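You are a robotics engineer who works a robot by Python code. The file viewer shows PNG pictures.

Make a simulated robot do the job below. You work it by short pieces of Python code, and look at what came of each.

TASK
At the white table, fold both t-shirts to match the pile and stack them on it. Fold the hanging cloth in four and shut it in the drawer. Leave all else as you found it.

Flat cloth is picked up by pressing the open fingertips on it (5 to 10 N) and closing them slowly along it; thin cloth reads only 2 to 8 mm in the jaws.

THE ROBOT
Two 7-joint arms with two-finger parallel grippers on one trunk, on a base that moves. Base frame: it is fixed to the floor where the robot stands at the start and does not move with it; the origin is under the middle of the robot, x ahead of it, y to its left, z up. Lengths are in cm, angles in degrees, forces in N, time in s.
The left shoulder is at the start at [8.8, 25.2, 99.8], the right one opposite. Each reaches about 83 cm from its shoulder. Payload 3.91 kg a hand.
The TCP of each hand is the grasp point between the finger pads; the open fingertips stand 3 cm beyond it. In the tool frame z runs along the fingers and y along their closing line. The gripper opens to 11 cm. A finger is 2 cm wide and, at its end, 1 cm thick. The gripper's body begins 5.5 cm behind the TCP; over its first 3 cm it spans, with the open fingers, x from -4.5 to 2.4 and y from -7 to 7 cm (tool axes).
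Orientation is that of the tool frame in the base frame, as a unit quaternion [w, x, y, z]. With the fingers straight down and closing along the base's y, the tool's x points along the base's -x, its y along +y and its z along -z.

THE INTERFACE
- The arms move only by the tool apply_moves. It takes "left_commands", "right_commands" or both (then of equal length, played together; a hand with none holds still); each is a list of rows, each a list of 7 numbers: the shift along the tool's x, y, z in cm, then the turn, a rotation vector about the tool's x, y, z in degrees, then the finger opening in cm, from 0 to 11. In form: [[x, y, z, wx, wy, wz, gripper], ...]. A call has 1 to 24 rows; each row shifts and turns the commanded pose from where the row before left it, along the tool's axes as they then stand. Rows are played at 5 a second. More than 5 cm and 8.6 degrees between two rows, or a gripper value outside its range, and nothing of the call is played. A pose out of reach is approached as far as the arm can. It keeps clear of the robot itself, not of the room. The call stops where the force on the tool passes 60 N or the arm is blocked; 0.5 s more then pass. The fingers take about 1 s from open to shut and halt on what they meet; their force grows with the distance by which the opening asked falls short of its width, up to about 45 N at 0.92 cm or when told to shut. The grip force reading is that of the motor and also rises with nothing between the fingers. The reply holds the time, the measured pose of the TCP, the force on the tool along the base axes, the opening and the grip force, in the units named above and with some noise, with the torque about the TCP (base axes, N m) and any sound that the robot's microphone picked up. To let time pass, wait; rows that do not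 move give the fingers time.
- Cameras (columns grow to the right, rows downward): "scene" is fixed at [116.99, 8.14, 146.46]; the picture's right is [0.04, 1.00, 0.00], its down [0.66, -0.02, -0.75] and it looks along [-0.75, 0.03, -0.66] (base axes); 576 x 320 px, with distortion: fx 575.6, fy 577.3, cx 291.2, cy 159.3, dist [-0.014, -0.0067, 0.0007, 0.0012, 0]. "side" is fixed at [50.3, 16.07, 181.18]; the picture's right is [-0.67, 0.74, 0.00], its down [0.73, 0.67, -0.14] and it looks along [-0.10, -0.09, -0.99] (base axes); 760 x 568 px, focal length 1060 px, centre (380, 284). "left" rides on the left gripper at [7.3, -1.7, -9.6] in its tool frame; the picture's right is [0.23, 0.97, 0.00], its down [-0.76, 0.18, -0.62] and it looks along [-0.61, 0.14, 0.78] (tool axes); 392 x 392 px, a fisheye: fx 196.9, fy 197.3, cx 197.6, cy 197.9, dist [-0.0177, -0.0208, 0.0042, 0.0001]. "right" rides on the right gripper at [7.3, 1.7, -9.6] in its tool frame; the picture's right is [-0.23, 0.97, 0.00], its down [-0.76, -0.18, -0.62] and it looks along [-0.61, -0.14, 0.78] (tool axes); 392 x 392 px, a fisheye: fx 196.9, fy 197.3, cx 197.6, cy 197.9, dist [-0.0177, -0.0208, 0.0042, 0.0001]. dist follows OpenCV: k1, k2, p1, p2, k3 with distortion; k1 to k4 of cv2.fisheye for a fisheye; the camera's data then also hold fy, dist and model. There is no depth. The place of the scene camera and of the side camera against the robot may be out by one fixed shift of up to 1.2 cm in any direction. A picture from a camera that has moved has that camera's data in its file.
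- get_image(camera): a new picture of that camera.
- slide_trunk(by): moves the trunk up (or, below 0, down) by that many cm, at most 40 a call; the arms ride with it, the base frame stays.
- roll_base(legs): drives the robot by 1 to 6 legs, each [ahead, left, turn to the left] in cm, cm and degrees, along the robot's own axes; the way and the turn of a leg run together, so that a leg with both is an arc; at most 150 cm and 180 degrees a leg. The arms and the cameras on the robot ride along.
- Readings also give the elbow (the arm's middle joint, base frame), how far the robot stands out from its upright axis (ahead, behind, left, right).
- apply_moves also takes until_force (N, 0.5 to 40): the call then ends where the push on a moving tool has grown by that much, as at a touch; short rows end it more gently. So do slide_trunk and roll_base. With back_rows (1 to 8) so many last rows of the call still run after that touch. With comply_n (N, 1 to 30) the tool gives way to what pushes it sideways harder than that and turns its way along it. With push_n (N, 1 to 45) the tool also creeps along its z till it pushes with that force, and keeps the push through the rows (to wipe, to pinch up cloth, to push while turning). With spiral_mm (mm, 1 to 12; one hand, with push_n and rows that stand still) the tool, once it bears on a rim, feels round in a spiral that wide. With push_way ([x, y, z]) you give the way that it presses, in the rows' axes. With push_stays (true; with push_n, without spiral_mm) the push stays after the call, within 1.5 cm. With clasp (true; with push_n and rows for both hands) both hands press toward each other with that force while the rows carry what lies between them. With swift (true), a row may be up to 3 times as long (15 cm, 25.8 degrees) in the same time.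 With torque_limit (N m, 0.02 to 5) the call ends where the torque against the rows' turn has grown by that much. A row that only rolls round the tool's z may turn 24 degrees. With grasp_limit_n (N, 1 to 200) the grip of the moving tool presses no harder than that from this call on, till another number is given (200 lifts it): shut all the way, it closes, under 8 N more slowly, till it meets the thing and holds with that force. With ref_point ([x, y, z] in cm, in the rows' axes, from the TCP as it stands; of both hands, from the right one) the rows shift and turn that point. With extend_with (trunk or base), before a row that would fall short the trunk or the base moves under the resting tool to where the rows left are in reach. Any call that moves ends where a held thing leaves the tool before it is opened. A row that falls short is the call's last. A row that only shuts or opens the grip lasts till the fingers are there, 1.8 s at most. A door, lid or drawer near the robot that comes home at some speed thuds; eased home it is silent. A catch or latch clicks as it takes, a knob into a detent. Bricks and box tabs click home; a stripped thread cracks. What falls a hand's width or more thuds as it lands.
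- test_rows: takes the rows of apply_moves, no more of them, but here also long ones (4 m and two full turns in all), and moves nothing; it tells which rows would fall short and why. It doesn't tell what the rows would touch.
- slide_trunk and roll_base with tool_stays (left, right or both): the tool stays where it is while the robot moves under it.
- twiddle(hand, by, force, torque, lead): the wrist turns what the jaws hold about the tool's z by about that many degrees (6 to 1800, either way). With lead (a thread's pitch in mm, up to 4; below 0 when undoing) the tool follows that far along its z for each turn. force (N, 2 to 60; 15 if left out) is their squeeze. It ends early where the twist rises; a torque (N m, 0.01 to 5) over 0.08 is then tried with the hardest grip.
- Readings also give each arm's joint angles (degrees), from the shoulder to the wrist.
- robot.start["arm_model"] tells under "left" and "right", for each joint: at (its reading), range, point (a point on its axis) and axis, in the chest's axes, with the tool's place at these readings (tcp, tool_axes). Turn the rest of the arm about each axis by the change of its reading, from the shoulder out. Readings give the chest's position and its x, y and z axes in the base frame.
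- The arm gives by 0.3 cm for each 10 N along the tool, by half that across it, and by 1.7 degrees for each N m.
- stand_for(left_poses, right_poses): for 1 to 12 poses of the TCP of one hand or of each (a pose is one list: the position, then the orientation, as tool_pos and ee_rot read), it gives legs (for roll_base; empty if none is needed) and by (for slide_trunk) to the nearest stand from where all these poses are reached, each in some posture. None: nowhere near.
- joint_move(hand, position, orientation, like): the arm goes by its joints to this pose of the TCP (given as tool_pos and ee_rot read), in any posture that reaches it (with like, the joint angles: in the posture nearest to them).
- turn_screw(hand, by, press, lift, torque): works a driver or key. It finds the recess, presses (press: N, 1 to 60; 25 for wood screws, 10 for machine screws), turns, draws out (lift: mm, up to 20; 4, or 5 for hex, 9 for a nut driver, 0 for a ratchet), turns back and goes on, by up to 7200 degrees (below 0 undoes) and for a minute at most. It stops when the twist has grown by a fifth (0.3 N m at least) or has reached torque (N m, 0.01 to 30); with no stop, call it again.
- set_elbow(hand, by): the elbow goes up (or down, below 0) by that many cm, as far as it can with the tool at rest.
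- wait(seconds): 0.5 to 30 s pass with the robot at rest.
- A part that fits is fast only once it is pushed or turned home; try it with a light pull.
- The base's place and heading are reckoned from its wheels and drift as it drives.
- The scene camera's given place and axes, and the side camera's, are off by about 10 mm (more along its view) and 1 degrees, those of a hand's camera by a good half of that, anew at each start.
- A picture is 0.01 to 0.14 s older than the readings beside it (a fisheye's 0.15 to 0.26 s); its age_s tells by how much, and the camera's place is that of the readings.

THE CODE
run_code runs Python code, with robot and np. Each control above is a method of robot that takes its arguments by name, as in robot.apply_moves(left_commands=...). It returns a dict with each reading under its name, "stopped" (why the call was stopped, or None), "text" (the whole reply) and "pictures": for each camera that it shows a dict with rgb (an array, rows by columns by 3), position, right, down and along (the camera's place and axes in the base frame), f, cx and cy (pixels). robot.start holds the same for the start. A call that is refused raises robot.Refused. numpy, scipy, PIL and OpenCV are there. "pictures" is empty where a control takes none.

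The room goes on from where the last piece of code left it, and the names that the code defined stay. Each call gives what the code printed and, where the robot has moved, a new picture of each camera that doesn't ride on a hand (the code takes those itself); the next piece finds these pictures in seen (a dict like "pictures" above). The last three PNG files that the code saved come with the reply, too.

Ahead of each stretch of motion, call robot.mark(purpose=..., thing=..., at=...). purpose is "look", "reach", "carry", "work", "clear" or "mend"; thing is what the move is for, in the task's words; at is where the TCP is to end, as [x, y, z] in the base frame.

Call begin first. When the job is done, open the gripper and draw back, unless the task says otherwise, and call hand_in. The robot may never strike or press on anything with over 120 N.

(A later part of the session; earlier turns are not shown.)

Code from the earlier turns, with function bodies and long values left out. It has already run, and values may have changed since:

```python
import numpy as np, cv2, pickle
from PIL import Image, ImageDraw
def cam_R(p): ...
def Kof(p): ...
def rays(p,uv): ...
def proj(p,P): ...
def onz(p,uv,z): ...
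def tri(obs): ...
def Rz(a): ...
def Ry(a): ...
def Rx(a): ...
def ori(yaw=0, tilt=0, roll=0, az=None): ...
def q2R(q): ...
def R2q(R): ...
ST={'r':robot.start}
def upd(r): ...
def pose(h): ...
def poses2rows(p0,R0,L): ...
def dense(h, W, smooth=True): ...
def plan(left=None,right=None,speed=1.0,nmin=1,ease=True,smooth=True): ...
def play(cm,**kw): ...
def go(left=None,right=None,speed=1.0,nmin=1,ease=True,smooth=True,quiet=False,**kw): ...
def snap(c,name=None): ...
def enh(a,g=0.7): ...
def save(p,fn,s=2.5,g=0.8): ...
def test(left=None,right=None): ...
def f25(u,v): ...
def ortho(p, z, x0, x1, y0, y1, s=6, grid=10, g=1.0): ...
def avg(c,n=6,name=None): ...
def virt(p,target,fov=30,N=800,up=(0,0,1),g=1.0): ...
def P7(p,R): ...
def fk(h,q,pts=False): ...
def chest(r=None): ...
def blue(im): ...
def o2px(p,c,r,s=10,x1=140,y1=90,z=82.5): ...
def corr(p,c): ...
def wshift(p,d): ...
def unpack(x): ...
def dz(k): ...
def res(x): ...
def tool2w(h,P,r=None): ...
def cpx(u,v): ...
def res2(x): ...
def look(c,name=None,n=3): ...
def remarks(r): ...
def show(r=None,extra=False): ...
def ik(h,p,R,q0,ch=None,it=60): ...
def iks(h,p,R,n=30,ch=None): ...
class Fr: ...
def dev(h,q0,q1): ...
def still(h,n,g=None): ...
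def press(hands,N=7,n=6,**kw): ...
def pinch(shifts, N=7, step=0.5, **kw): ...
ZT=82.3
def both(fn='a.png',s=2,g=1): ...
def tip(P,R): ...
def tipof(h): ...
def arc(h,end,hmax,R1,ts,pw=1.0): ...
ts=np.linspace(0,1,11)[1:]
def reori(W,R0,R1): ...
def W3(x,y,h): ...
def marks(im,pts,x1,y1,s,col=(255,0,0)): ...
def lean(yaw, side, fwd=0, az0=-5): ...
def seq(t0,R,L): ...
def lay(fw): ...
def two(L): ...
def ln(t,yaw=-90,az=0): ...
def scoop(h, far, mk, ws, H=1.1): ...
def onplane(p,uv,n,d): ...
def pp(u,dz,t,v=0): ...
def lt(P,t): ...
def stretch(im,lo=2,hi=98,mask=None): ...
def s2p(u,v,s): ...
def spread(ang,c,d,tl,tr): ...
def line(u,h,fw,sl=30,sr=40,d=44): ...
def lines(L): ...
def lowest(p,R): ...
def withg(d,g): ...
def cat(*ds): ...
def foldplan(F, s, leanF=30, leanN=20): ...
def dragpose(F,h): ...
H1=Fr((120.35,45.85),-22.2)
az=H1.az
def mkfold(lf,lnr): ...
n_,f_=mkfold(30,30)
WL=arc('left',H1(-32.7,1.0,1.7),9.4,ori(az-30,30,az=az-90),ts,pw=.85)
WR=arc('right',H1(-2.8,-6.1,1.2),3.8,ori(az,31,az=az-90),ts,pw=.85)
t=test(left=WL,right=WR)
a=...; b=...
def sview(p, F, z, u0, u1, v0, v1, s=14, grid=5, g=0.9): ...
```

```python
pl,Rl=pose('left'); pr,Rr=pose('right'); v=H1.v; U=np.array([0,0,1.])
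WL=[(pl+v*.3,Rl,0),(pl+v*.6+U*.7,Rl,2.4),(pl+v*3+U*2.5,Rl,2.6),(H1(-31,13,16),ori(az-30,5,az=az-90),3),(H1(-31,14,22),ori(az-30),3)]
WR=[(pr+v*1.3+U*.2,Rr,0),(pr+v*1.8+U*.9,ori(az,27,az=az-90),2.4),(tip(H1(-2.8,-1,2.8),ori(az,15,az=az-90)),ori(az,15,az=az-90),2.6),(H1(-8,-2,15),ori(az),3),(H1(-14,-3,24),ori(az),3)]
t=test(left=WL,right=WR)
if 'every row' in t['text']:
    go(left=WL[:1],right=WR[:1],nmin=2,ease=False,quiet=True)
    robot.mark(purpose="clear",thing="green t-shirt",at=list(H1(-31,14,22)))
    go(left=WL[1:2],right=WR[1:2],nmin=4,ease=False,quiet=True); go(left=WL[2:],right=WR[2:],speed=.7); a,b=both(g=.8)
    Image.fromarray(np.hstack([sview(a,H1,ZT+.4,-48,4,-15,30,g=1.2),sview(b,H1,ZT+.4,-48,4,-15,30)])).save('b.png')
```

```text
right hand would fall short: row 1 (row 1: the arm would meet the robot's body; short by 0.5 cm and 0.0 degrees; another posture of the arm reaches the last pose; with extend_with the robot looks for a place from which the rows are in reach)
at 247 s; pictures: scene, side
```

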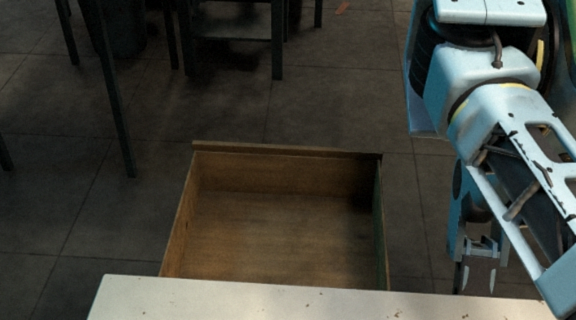

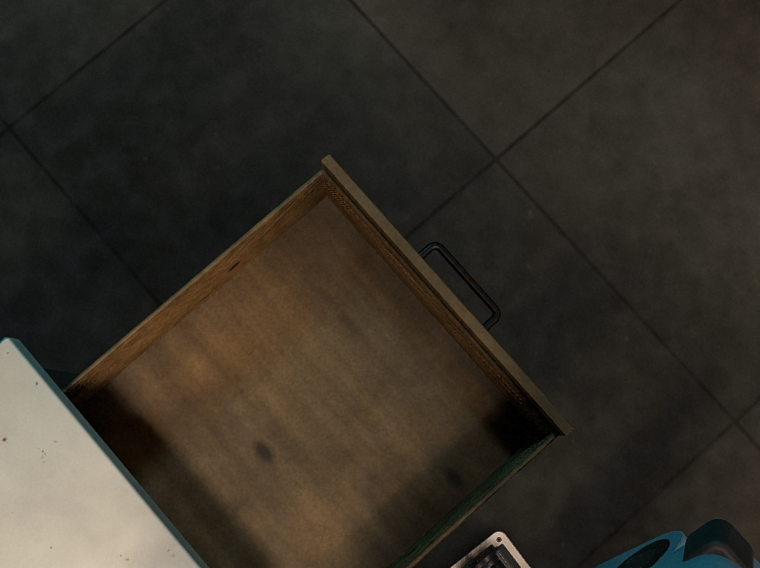

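```python
tr_=tipof('right'); Ra=ori(az,27,az=az-90); Rb=ori(az,25,az=az-90)
WR[0]=(tip(tr_+v*1.3+U*.2,Ra),Ra,0); WR[1]=(tip(tr_+v*1.8+U*.8,Rb),Rb,2.4)
t=test(left=WL,right=WR)
if 'every row' in t['text']:
    go(left=WL[:1],right=WR[:1],nmin=2,ease=False,quiet=True)
    robot.mark(purpose="clear",thing="green t-shirt",at=list(H1(-31,14,22)))
    go(left=WL[1:2],right=WR[1:2],nmin=4,ease=False,quiet=True); go(left=WL[2:],right=WR[2:],speed=.7); a,b=both(g=.8)
    Image.fromarray(np.hstack([sview(a,H1,ZT+.4,-48,4,-15,30,g=1.2),sview(b,H1,ZT+.4,-48,4,-15,30)])).save('b.png')
```

```text
every row is in reach
t 252.3 stopped: None
  left [ 97.1   70.54 104.29] z [-0. -0. -1.] y [ 0.79  0.61 -0.  ] F [0.5, 0.0, -0.3] w 2.98 gf 0.1
  right [106.25  48.16 106.31] z [-0.    0.01 -1.  ] y [0.37 0.93 0.  ] F [0.1, -0.2, -0.1] w 3.01 gf 0.1
  >> ["left joints allow a turn about the tool's z of: [210.0, -140.0]", "right joints allow a turn about the tool's z of: [290.0, -80.0]"]
at 252 s; pictures: scene, side, a.png, b.png
```

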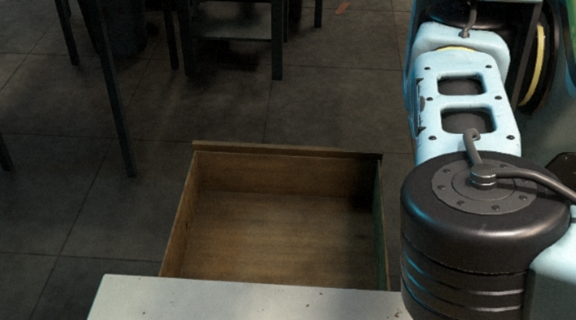

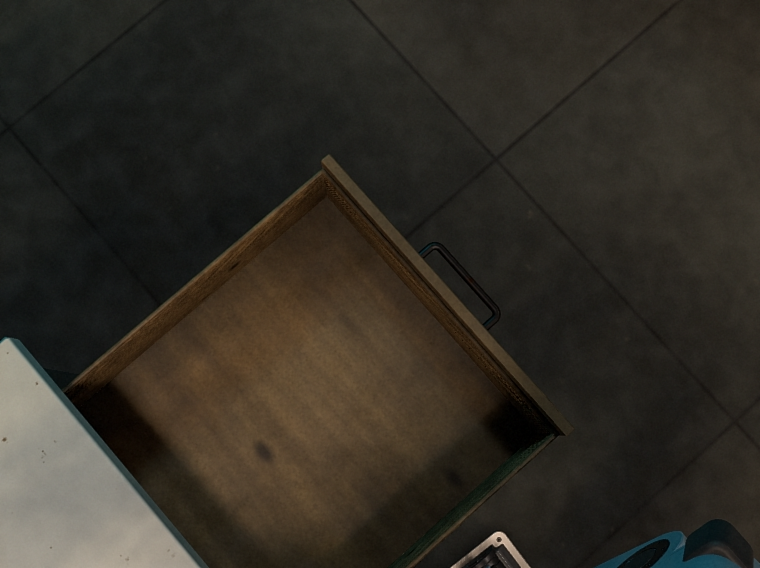

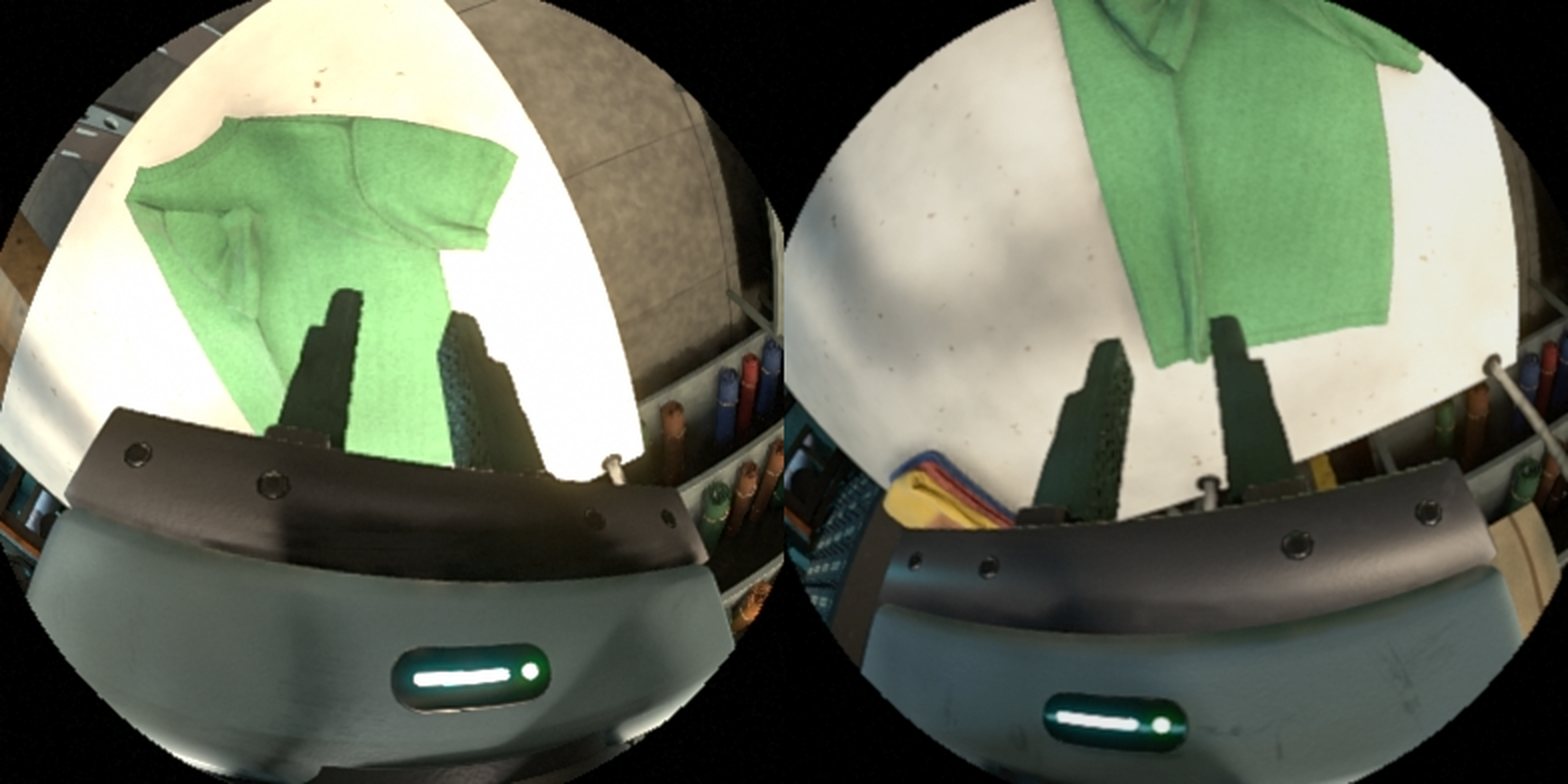

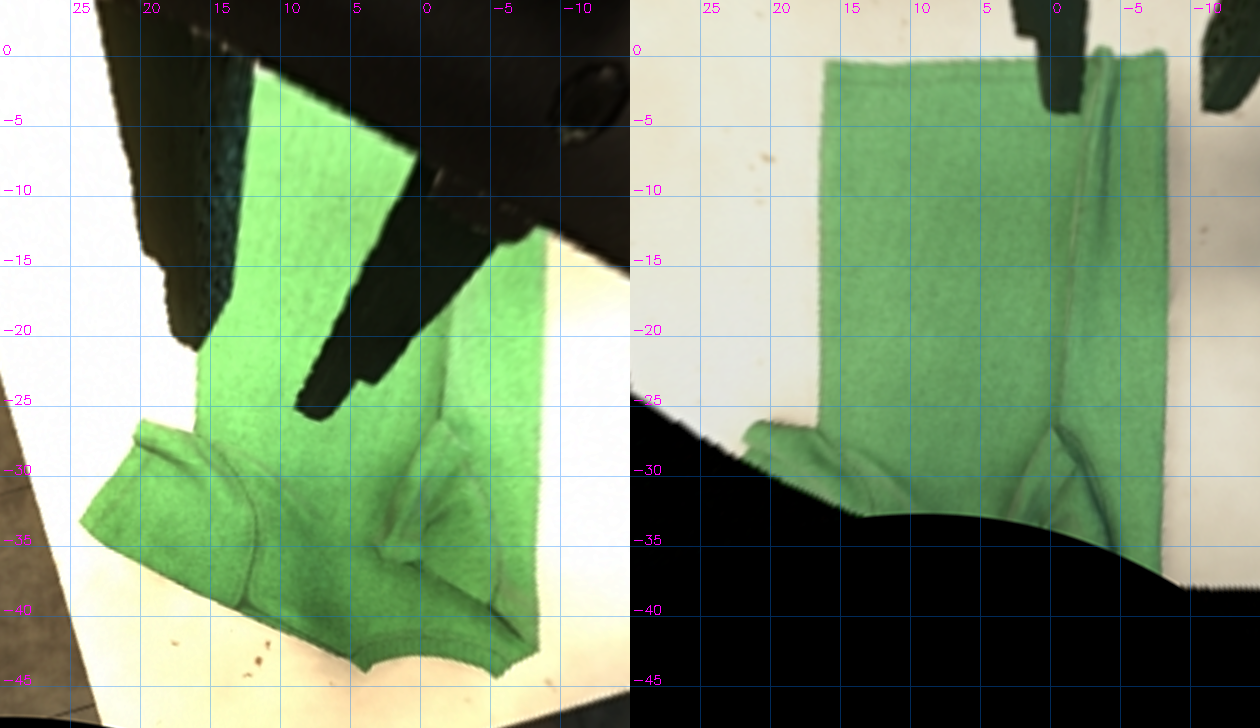

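```python
import inspect
a=look('left','gL0',4); b=look('right','gR0',4)
A=sview(a,H1,ZT+.3,-52,6,-16,32,s=14); B=sview(b,H1,ZT+.3,-52,6,-16,32,s=14)
print(type(A))
def toarr(x): return np.array(x)
Image.fromarray(np.hstack([toarr(A),toarr(B)])).save('b.png')
both()
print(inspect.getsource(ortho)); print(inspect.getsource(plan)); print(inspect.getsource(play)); print(ts); show(extra=True)
```

```text
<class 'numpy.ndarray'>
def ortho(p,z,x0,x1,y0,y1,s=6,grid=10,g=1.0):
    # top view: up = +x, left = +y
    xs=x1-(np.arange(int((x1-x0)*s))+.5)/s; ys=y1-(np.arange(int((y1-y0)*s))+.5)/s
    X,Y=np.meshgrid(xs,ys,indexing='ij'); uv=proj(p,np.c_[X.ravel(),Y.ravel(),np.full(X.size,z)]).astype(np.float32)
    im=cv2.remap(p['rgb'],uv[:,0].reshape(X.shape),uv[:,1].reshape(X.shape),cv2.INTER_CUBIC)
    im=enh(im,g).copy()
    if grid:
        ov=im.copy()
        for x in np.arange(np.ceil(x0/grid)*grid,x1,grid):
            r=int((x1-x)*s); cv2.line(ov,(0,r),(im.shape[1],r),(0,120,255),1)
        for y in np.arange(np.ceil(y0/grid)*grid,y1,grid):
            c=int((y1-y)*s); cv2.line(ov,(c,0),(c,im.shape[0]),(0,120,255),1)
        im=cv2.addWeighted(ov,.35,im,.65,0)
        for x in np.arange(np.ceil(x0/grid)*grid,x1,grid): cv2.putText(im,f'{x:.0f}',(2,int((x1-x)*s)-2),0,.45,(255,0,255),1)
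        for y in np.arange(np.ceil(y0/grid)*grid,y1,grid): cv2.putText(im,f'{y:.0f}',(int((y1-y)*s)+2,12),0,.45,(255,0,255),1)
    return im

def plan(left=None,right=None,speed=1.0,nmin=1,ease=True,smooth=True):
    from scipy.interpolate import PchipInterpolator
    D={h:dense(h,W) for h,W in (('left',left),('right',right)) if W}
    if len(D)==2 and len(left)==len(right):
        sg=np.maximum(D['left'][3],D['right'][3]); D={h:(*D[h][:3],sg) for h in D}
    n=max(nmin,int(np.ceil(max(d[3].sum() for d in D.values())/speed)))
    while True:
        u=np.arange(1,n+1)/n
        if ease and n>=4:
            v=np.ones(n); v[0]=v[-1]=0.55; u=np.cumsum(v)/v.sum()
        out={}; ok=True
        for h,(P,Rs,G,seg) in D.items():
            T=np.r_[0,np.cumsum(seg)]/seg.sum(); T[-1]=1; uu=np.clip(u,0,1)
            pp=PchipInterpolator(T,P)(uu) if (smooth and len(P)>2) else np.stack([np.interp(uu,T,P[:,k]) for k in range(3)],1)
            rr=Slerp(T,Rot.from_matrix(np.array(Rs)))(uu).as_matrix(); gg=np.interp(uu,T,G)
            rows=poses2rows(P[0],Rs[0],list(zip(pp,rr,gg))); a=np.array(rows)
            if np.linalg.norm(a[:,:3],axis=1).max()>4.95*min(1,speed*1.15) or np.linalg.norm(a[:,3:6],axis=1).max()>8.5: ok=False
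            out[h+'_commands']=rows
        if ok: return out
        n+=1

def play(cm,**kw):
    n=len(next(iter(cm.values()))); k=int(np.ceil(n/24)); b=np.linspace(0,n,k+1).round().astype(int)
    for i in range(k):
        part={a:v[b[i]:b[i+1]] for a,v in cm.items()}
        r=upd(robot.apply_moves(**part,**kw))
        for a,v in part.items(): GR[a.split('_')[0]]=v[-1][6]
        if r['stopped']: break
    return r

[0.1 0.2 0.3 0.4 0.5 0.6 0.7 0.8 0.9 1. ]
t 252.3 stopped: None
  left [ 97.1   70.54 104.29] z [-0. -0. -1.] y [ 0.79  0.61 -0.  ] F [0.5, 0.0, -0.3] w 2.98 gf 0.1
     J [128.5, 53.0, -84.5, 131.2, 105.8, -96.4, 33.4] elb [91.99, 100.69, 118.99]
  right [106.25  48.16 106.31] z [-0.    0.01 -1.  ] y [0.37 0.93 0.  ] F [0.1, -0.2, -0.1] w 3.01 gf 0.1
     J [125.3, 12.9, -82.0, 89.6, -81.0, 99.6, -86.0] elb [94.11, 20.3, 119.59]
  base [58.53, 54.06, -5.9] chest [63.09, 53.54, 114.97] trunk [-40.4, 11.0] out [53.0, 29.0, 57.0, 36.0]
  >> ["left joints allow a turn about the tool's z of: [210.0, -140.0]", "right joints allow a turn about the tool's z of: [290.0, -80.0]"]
at 252 s; pictures: b.png, a.png
```

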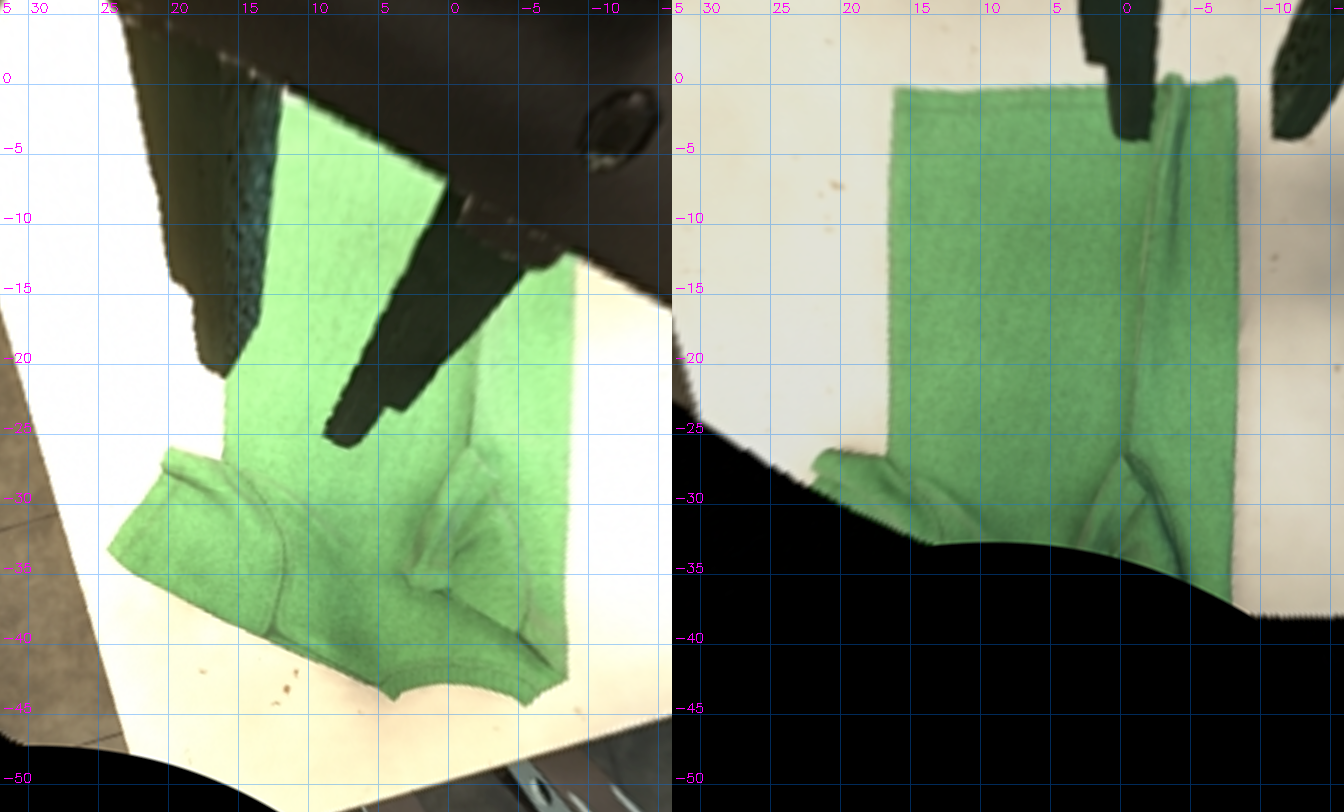

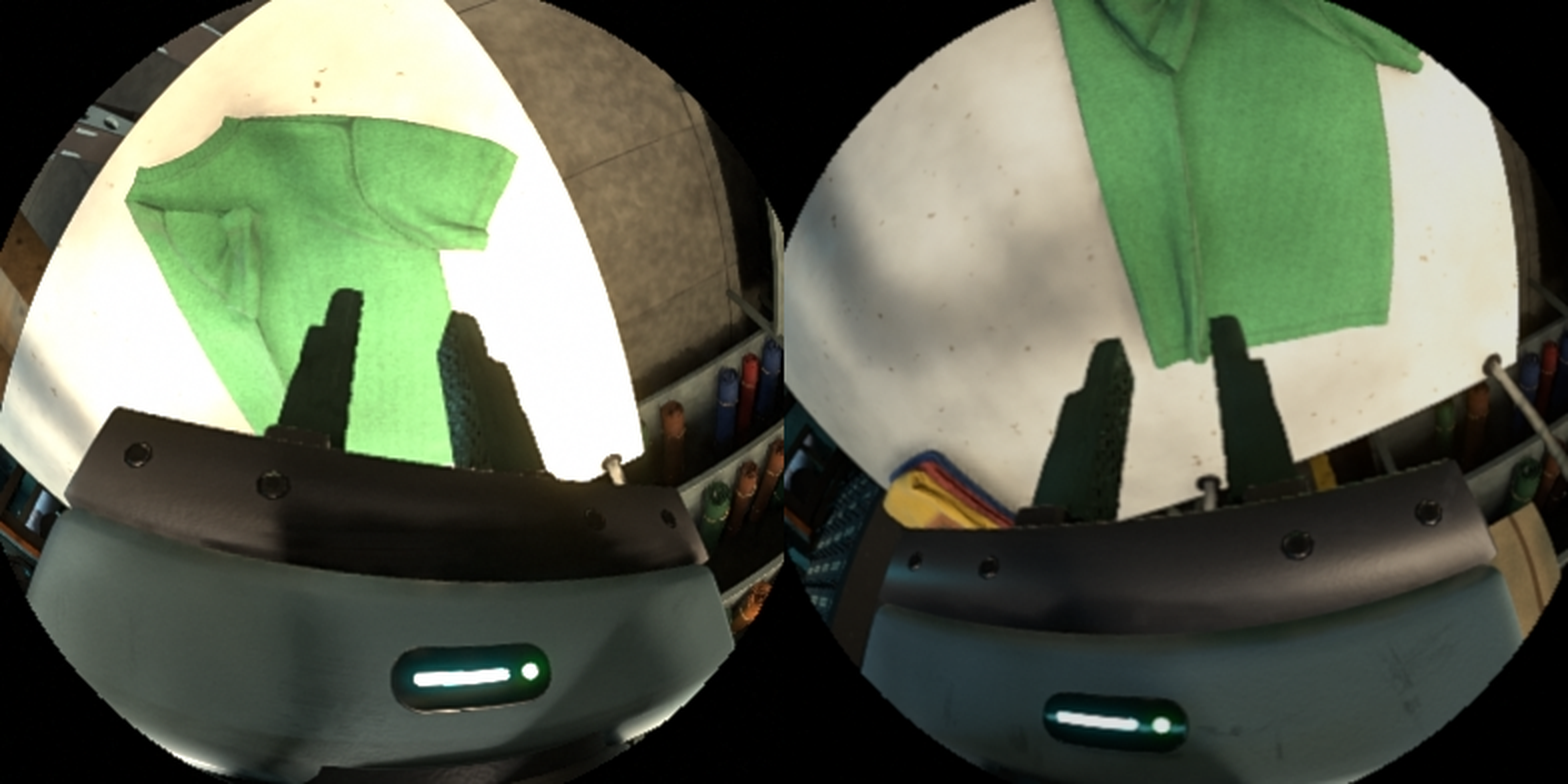

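```python
robot.mark(purpose="reach",thing="green t-shirt (left sleeve and hem corner)",at=[100.5,77,86])
r=upd(robot.roll_base(legs=[[4,10,0]])); show(r,True)
a=look('left','gL1',4); b=look('right','gR1',4)
A=sview(a,H1,ZT+.3,-52,6,-16,32,s=14); B=sview(b,H1,ZT+.3,-52,6,-16,32,s=14)
Image.fromarray(np.hstack([A,B])).save('b.png')
```

```text
t 255.7 stopped: stopped in leg 1: the robot was blocked (the scanner: something stands in the base's way); the commanded pose is now the measured one
  left [ 99.2   74.59 104.32] z [-0. -0. -1.] y [ 0.79  0.61 -0.  ] F [0.8, 0.4, -0.2] w 2.98 gf 0.0
     J [128.5, 53.0, -84.5, 131.3, 105.8, -96.5, 33.4] elb [94.1, 104.71, 119.11]
  right [108.48  52.28 106.3 ] z [-0.  0. -1.] y [0.37 0.93 0.  ] F [-0.2, -0.3, 0.0] w 3.01 gf 0.1
     J [125.3, 12.7, -82.1, 89.5, -81.1, 99.6, -86.1] elb [96.3, 24.41, 119.59]
  base [60.8, 58.01, -6.0] chest [65.25, 57.58, 114.96] trunk [-40.4, 11.0] out [53.0, 29.0, 57.0, 36.0]
  >> ['stops so far: 1', "stopped in leg 1: the robot was blocked (the scanner: something stands in the base's way); the commanded pose is now the measured one"]
at 256 s; pictures: scene, side, b.png
```

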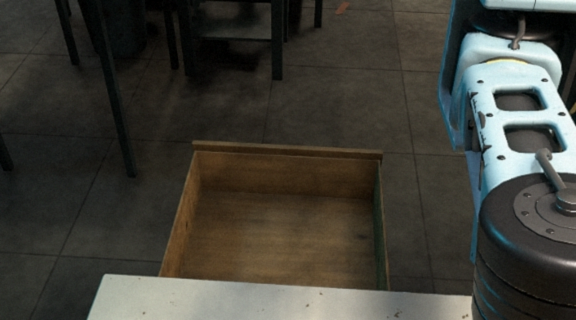

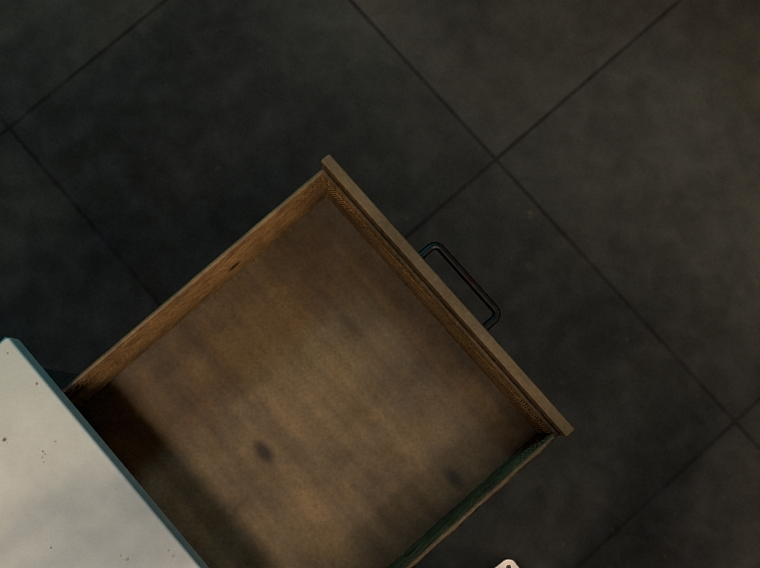

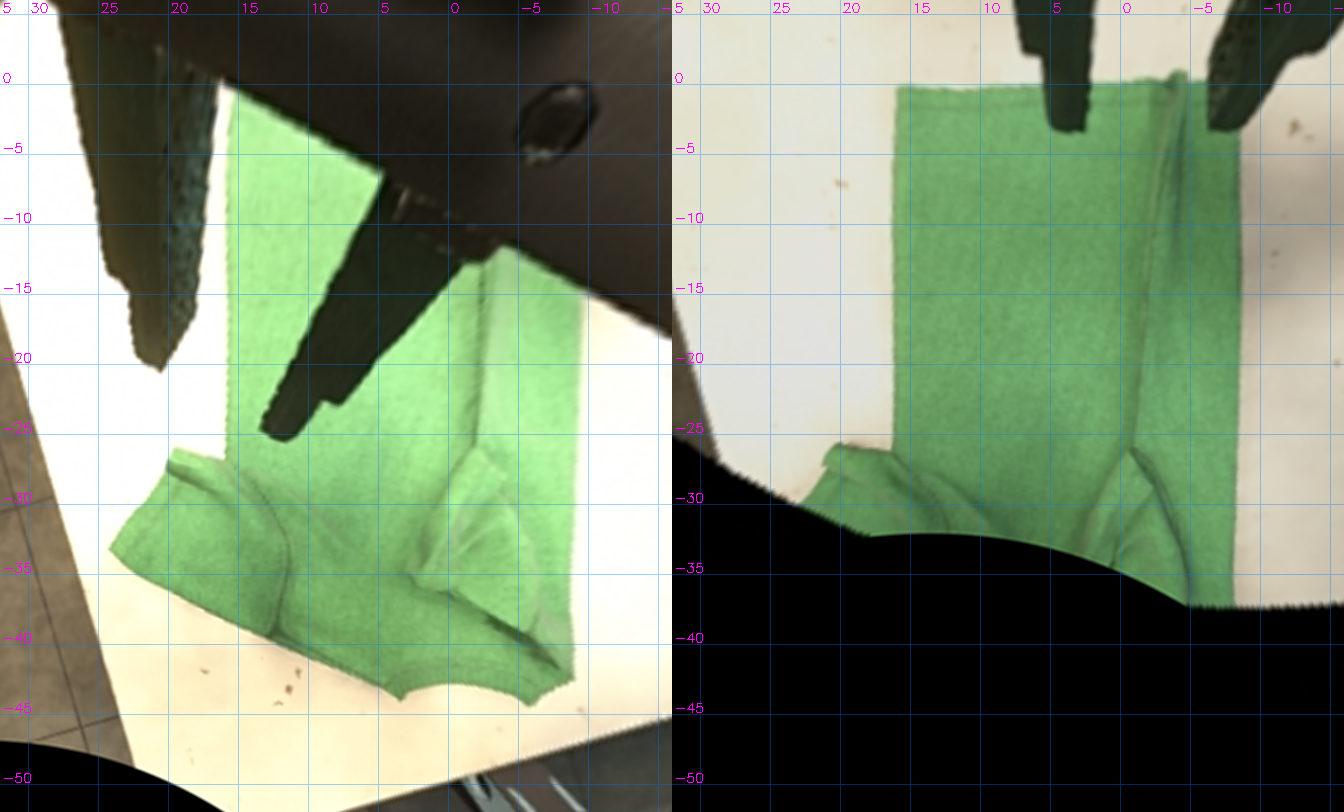

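```python
print(ST['r']['text'][:1500])
az=-22.2
for fw in (10,15,20):
    R=lean(az,0,fw,az); print(fw, end=' ')
    t=test(right=[(tip(H1(-1.6,14.2,8),R),R,3),(tip(H1(-1.6,14.2,-0.2),R),R,3)])
```

```text
clock: 255.7
left_tool_pos: [99.2, 74.59, 104.32]
left_ee_rot: [-0.001, 0.441, 0.898, -0.001]
left_force: [0.8, 0.4, -0.2]
left_moment: [-0.07, 0.11, 0.01]
left_grip_width: 2.98
left_grip_force: 0.0
left_joint angles: [128.5, 53.0, -84.5, 131.3, 105.8, -96.5, 33.4]
left_elbow: [94.1, 104.71, 119.11]
right_tool_pos: [108.48, 52.28, 106.3]
right_ee_rot: [-0.001, 0.191, 0.982, 0.002]
right_force: [-0.2, -0.3, 0.0]
right_moment: [0.03, -0.03, 0.01]
right_grip_width: 3.01
right_grip_force: 0.1
right_joint angles: [125.3, 12.7, -82.1, 89.5, -81.1, 99.6, -86.1]
right_elbow: [96.3, 24.41, 119.59]
trunk travel left (down, up): [-40.4, 11.0]
robot x, y, heading: [60.8, 58.01, -6.0]
stands out: [53.0, 29.0, 57.0, 36.0]
chest position: [65.25, 57.58, 114.96]
chest axes: [[0.8906, -0.0959, -0.4447], [0.107, 0.9943, 0.0], [0.4421, -0.0476, 0.8957]]
stops so far: 1
stopped in leg 1: the robot was blocked (the scanner: something stands in the base's way); the commanded pose is now the measured one
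10 right hand would fall short: row 1, 2 (row 1: the arm would meet the robot's body; short by 0.7 cm and 0.0 degrees; the last pose is in reach with the trunk moved by -5.0 cm; with extend_with the robot looks for a place from which the rows are in reach)
15 every row is in reach
20 every row is in reach
at 256 s; pictures: scene, side
```

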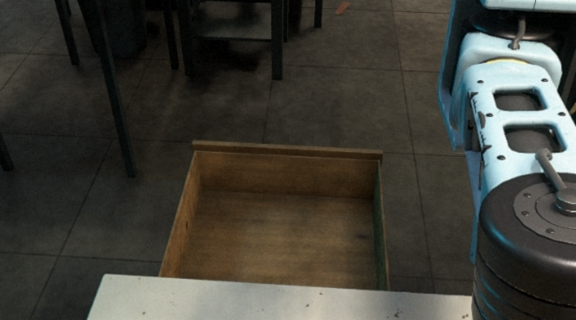

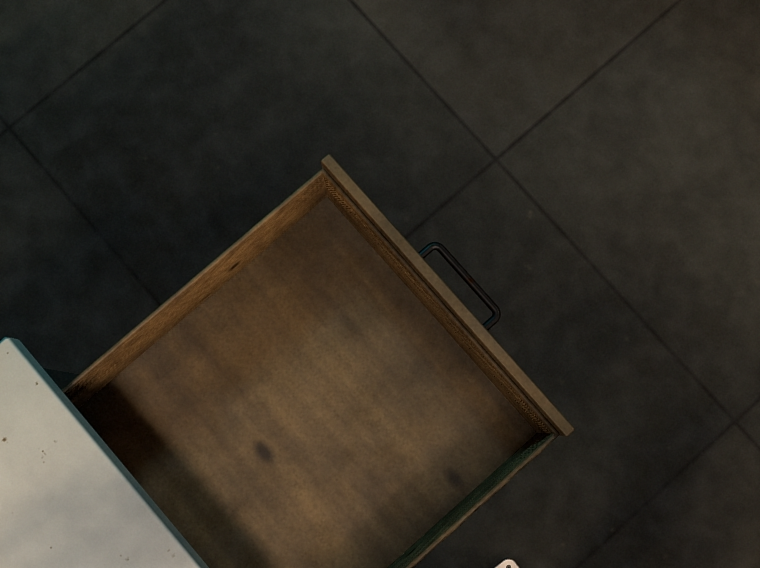

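```python
import types
for k,v in list(globals().items())[-60:]:
    if isinstance(v,(list,tuple)) and len(v) and isinstance(v[0],tuple) and len(v[0])>=2 and hasattr(v[0][0],'shape') and v[0][0].shape==(3,):
        print(k,[np.round(H1.inv(w[0]+3*w[1][:,2]),1).tolist() for w in v])
for k,v in list(globals().items()):
    if isinstance(v,(list,tuple)) and len(v) and isinstance(v[0],tuple) and len(v[0])>=2 and hasattr(v[0][0],'shape') and v[0][0].shape==(3,) and hasattr(v[0][1],'shape'):
        print(k,len(v),np.round(H1.inv(v[0][0]+3*v[0][1][:,2]),1).tolist(),np.round(H1.inv(v[-1][0]+3*v[-1][1][:,2]),1).tolist(), np.round(v[-1][1][:,2],2))
for k,v in list(globals().items()):
    if isinstance(v,np.ndarray) and v.shape==(3,) and 80<v[2]<92 and 70<v[0]<135: print(k,np.round(H1.inv(v),1))
```

```text
n_ [[-32.4, -21.6], [-32.4, -21.6], [-33.1, -10.3], [-33.1, 0.9]]
f_ [[-2.8, -14.2], [-2.8, -14.2], [-2.8, -9.8], [-2.8, -6.7]]
WL 5 [-32.7, 1.4] [-31.0, 14.0] [ 0.  0. -1.]
WR 5 [-2.9, -4.8] [-14.0, -3.0] [ 0.  0. -1.]
WR2 2 [-4.9, -23.4] [-2.6, -29.0] [ 0.    0.97 -0.26]
WL2 2 [-9.6, 19.1] [-21.5, 23.8] [ 0.  0. -1.]
path 8 [-11.4, 3.1] [10.9, -49.3] [ 0.82 -0.04 -0.57]
pathP 3 [25.0, -44.3] [11.6, -49.0] [ 0.85 -0.04 -0.53]
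lay_ 6 [27.1, -44.0] [11.3, -49.8] [ 0.85 -0.03 -0.53]
n_ 4 [-32.4, -21.6] [-33.1, 0.9] [-0.19 -0.46 -0.87]
f_ 4 [-2.8, -14.2] [-2.8, -6.7] [-0.19 -0.46 -0.87]
pl [-32.8   2.6]
pr [-2.9 -4.6]
tl [-39.   0.]
tr [-35.6  -7.4]
tr_ [-2.9 -6.1]
at 256 s; pictures: none, as the robot has not moved
```

```python
az=-22.2
nc=np.array([0.53,0.85]); nc/=np.linalg.norm(nc)
yawL=az+np.degrees(np.arctan2(nc[1],nc[0]))-90; print(yawL)
RL0=ori(yawL); RR0=lean(az,0,15,az)
cg=np.array([-30.4,22.45])-2.1*nc
gl=H1(*cg,0); gr=H1(-2.2,14.0,0)
yawL1=az+(az-yawL)*0.7
RL1=ori(yawL1,30,az=yawL1+90); RR1=lean(az,38,12,az)
up=np.array([0,0,1.])
t=test(left=[(tip(gl+5*up,RL0),RL0,2.9),(tip(gl,RL0),RL0,2.9),(tip(H1(-32,9,11),ori((yawL+yawL1)/2,15,az=az+90)),ori((yawL+yawL1)/2,15,az=az+90),0),(tip(H1(-32.2,-1.8,1.7),RL1),RL1,0)],
       right=[(tip(gr+5*up,RR0),RR0,2.9),(tip(gr,RR0),RR0,2.9),(tip(H1(-2.2,9,4.5),lean(az,19,14,az)),lean(az,19,14,az),0),(tip(H1(-2.2,6,1.3),RR1),RR1,0)])
print(lowest(tip(H1(-2.2,6,1.3),RR1),RR1),lowest(tip(H1(-32.2,-1.8,1.7),RL1),RL1))
if 'every row' in t['text']:
    robot.mark(purpose="reach",thing="green t-shirt (left cuff and hem corner)",at=list(map(float,tip(gl,RL0))))
    go(left=[(tip(gl+4*up,RL0),RL0,2.9)],right=[(tip(gr+4*up,RR0),RR0,2.9)])
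    a=look('left','gL2',3); b=look('right','gR2',3)
    A=sview(a,H1,ZT+.3,-42,-18,10,32,s=30,grid=2); B=sview(b,H1,ZT+.3,-18,6,2,24,s=30,grid=2)
    Image.fromarray(np.hstack([A,B])).save('b.png')
```

```text
-54.144752776203404
every row is in reach
3.137279415298437 5.561215932167727
t 257.4 stopped: None
  left [98.91 76.92 89.27] z [ 0.  0. -1.] y [0.81 0.58 0.  ] F [0.7, 0.1, 0.0] w 2.98 gf 0.0
  right [122.84  59.93  89.2 ] z [ 0.23 -0.1  -0.97] y [ 0.38  0.92 -0.  ] F [-0.7, 0.1, 0.3] w 3.01 gf 0.0
  >> ["left joints allow a turn about the tool's z of: [200.0, -140.0]", "right joints allow a turn about the tool's z of: [280.0, -60.0]", 'stops so far: 1']
at 257 s; pictures: scene, side, b.png
```

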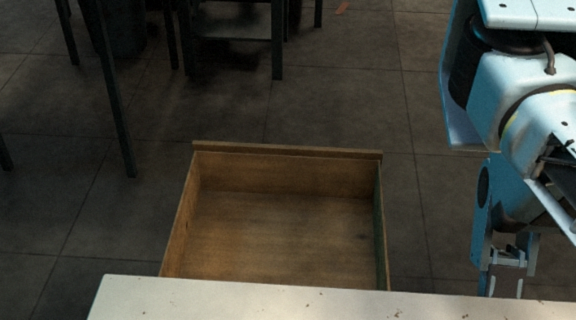

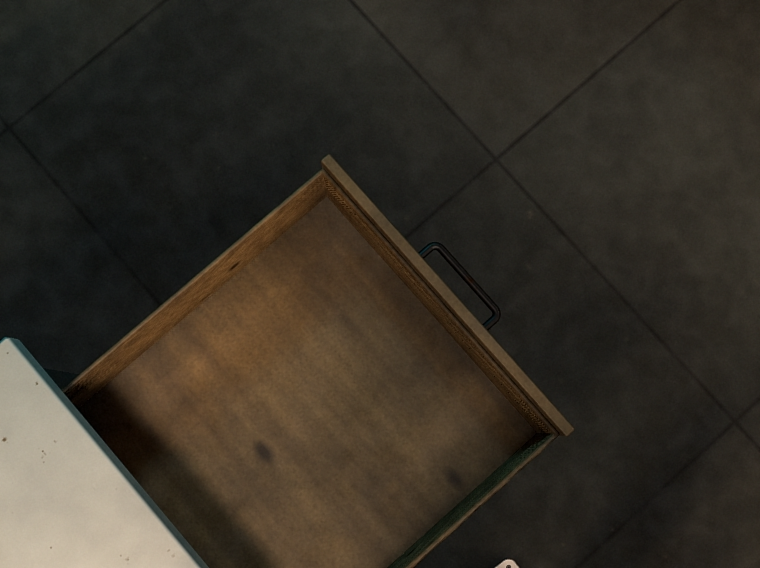

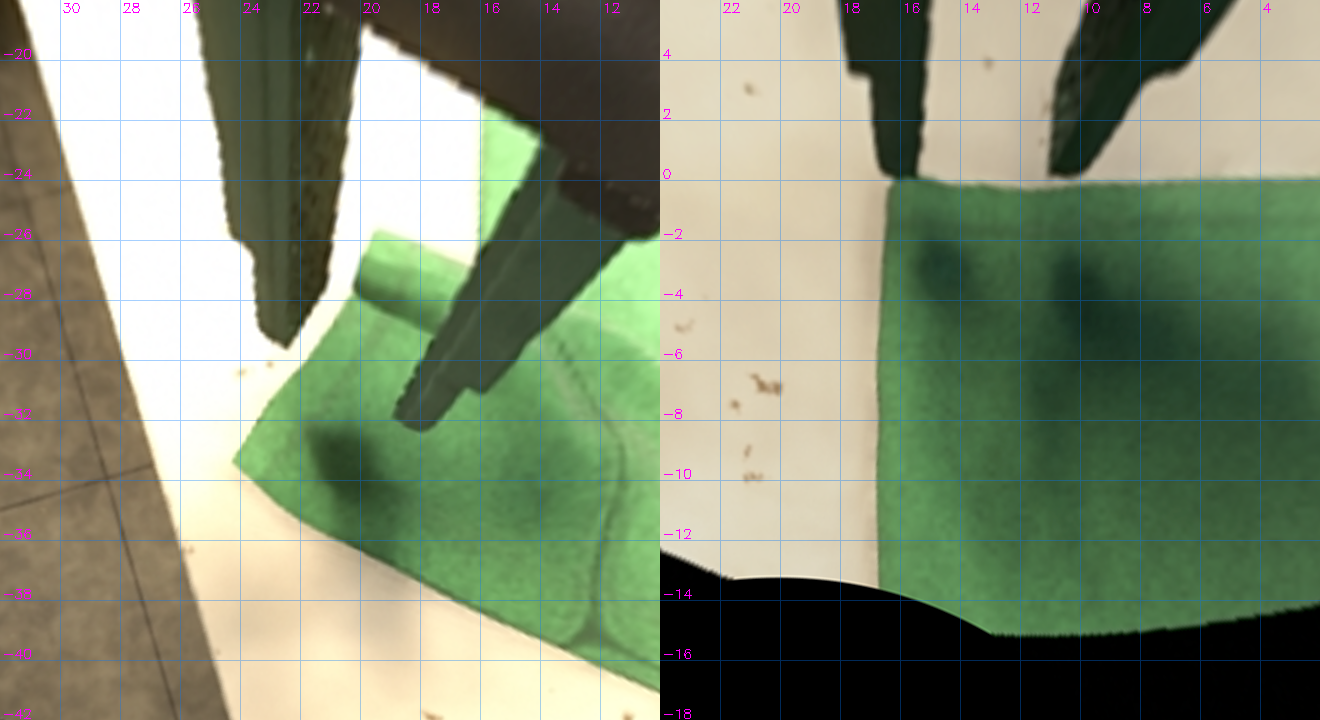

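```python
cg=np.array([-30.4,22.15])-2.1*nc
gl=H1(*cg,0); gr=H1(-2.1,14.35,0)
go(left=[(tip(gl+1.0*up,RL0),RL0,2.9)],right=[(tip(gr+1.2*up,RR0),RR0,2.9)],nmin=2,quiet=True)
press(['left','right'],7,7)
inw=-(nc[0]*np.array(H1.u)+nc[1]*np.array(H1.v))
print(inw)
pinch({'left':1.3*inw,'right':-1.3*np.array(H1.v)},7)
print(H1.inv(tipof('left')),H1.inv(tipof('right')))
both()
```

```text
t 260.1 stopped: None
  left [98.91 76.61 85.21] z [ 0.  0. -1.] y [0.81 0.58 0.  ] F [0.9, 1.6, 8.6] w 2.88 gf 0.0
  right [123.4   60.18  85.52] z [ 0.25 -0.09 -0.96] y [0.37 0.93 0.01] F [0.4, 1.4, 7.4] w 2.91 gf 0.1
  >> ["left joints allow a turn about the tool's z of: [200.0, -140.0]", "right joints allow a turn about the tool's z of: [280.0, -60.0]", 'stops so far: 1']
[-0.81 -0.59 -0.  ]
t 262.0 stopped: None
  left [97.92 75.87 85.21] z [ 0.  0. -1.] y [0.81 0.59 0.  ] F [2.8, 1.6, 7.9] w 0.28 gf 44.8
  right [122.93  59.08  85.55] z [ 0.25 -0.09 -0.96] y [0.37 0.93 0.01] F [-0.3, 1.7, 6.4] w 0.37 gf 6.8
  >> ["left joints allow a turn about the tool's z of: [210.0, -140.0]", "right joints allow a turn about the tool's z of: [280.0, -60.0]", 'stops so far: 1']
[-32.11  19.32] [-1.82 13.25]
at 263 s; pictures: scene, side, a.png
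```

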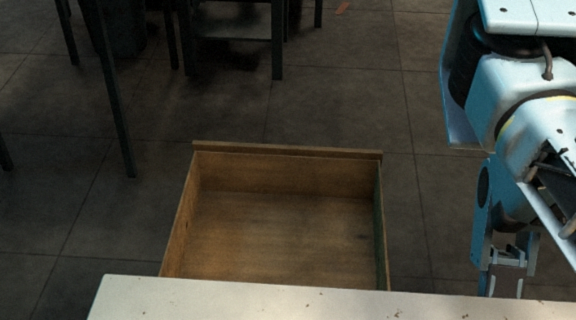

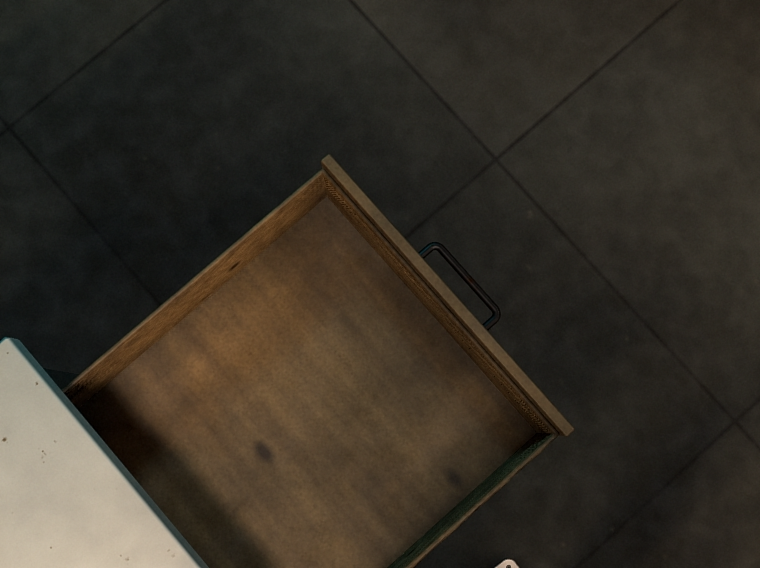

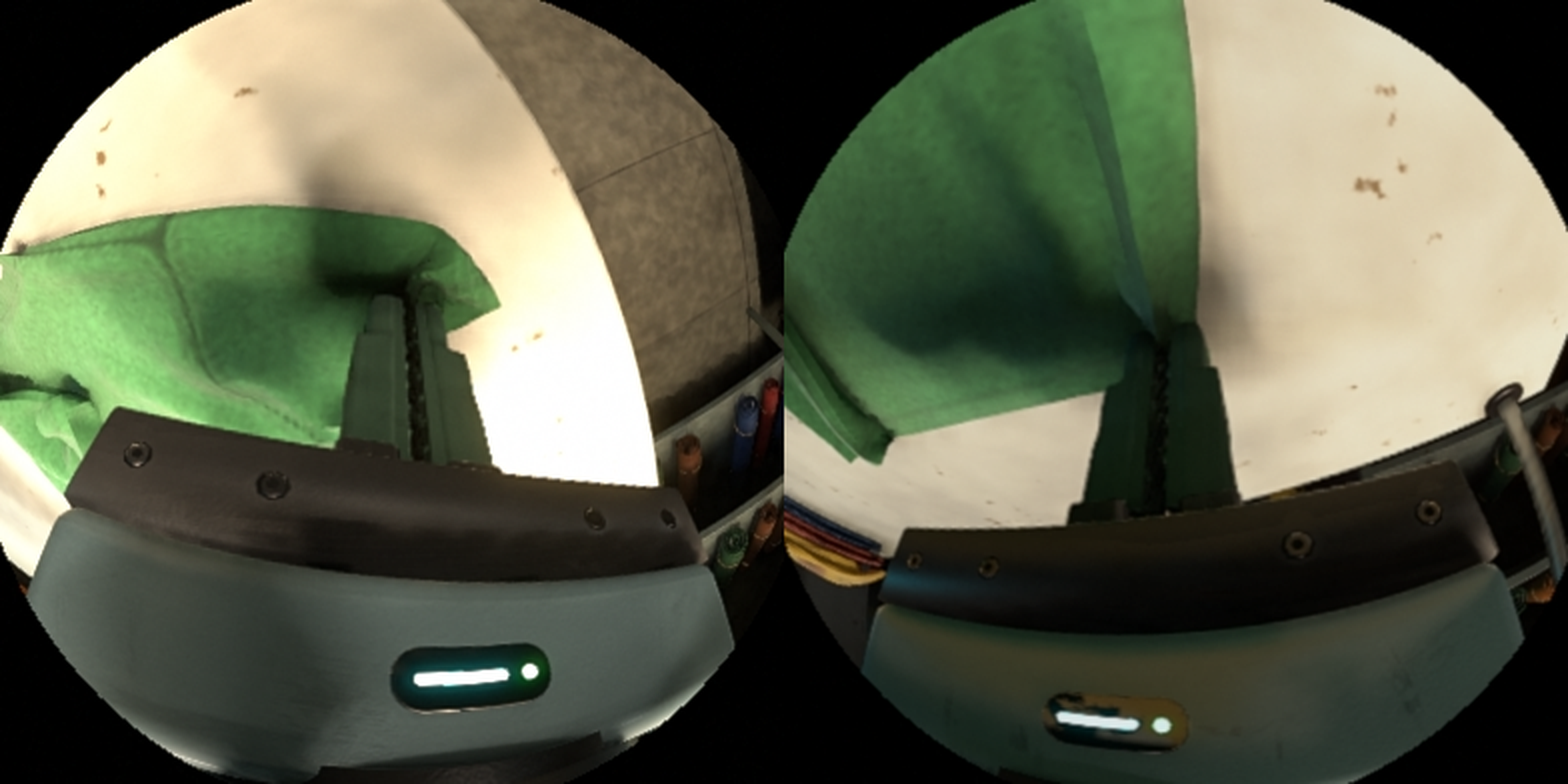

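```python
eL=H1(-32.1,-1.3,2.2); eR=H1(-1.9,6.3,1.5)
WL=[(p,R,0) for p,R in arc('left',eL,8.3,RL1,ts,.85)]
WR=[(p,R,0) for p,R in arc('right',eR,3.0,RR1,ts,.85)]
t=test(WL,WR)
if 'every row' in t['text']:
    robot.mark(purpose="work",thing="green t-shirt (fold left side in)",at=list(map(float,WL[-1][0])))
    go(WL,WR,speed=.6)
    a,b=both()
    A=sview(a,H1,ZT+.3,-52,6,-16,22,s=14); B=sview(b,H1,ZT+.3,-52,6,-16,22,s=14)
    Image.fromarray(np.hstack([A,B])).save('b.png')
```

```text
every row is in reach
t 268.3 stopped: None
  left [89.98 55.23 86.88] z [-0.    0.5  -0.87] y [0.   0.87 0.5 ] F [1.9, 1.0, 1.0] w 0.28 gf 45.3
  right [119.87  50.68  85.88] z [ 0.38  0.51 -0.77] y [0.18 0.78 0.6 ] F [0.5, 0.2, 1.8] w 0.34 gf 6.0
  >> ["left joints allow a turn about the tool's z of: [290.0, -50.0]", "right joints allow a turn about the tool's z of: [320.0, -70.0]", 'stops so far: 1']
at 268 s; pictures: scene, side, a.png, b.png
```

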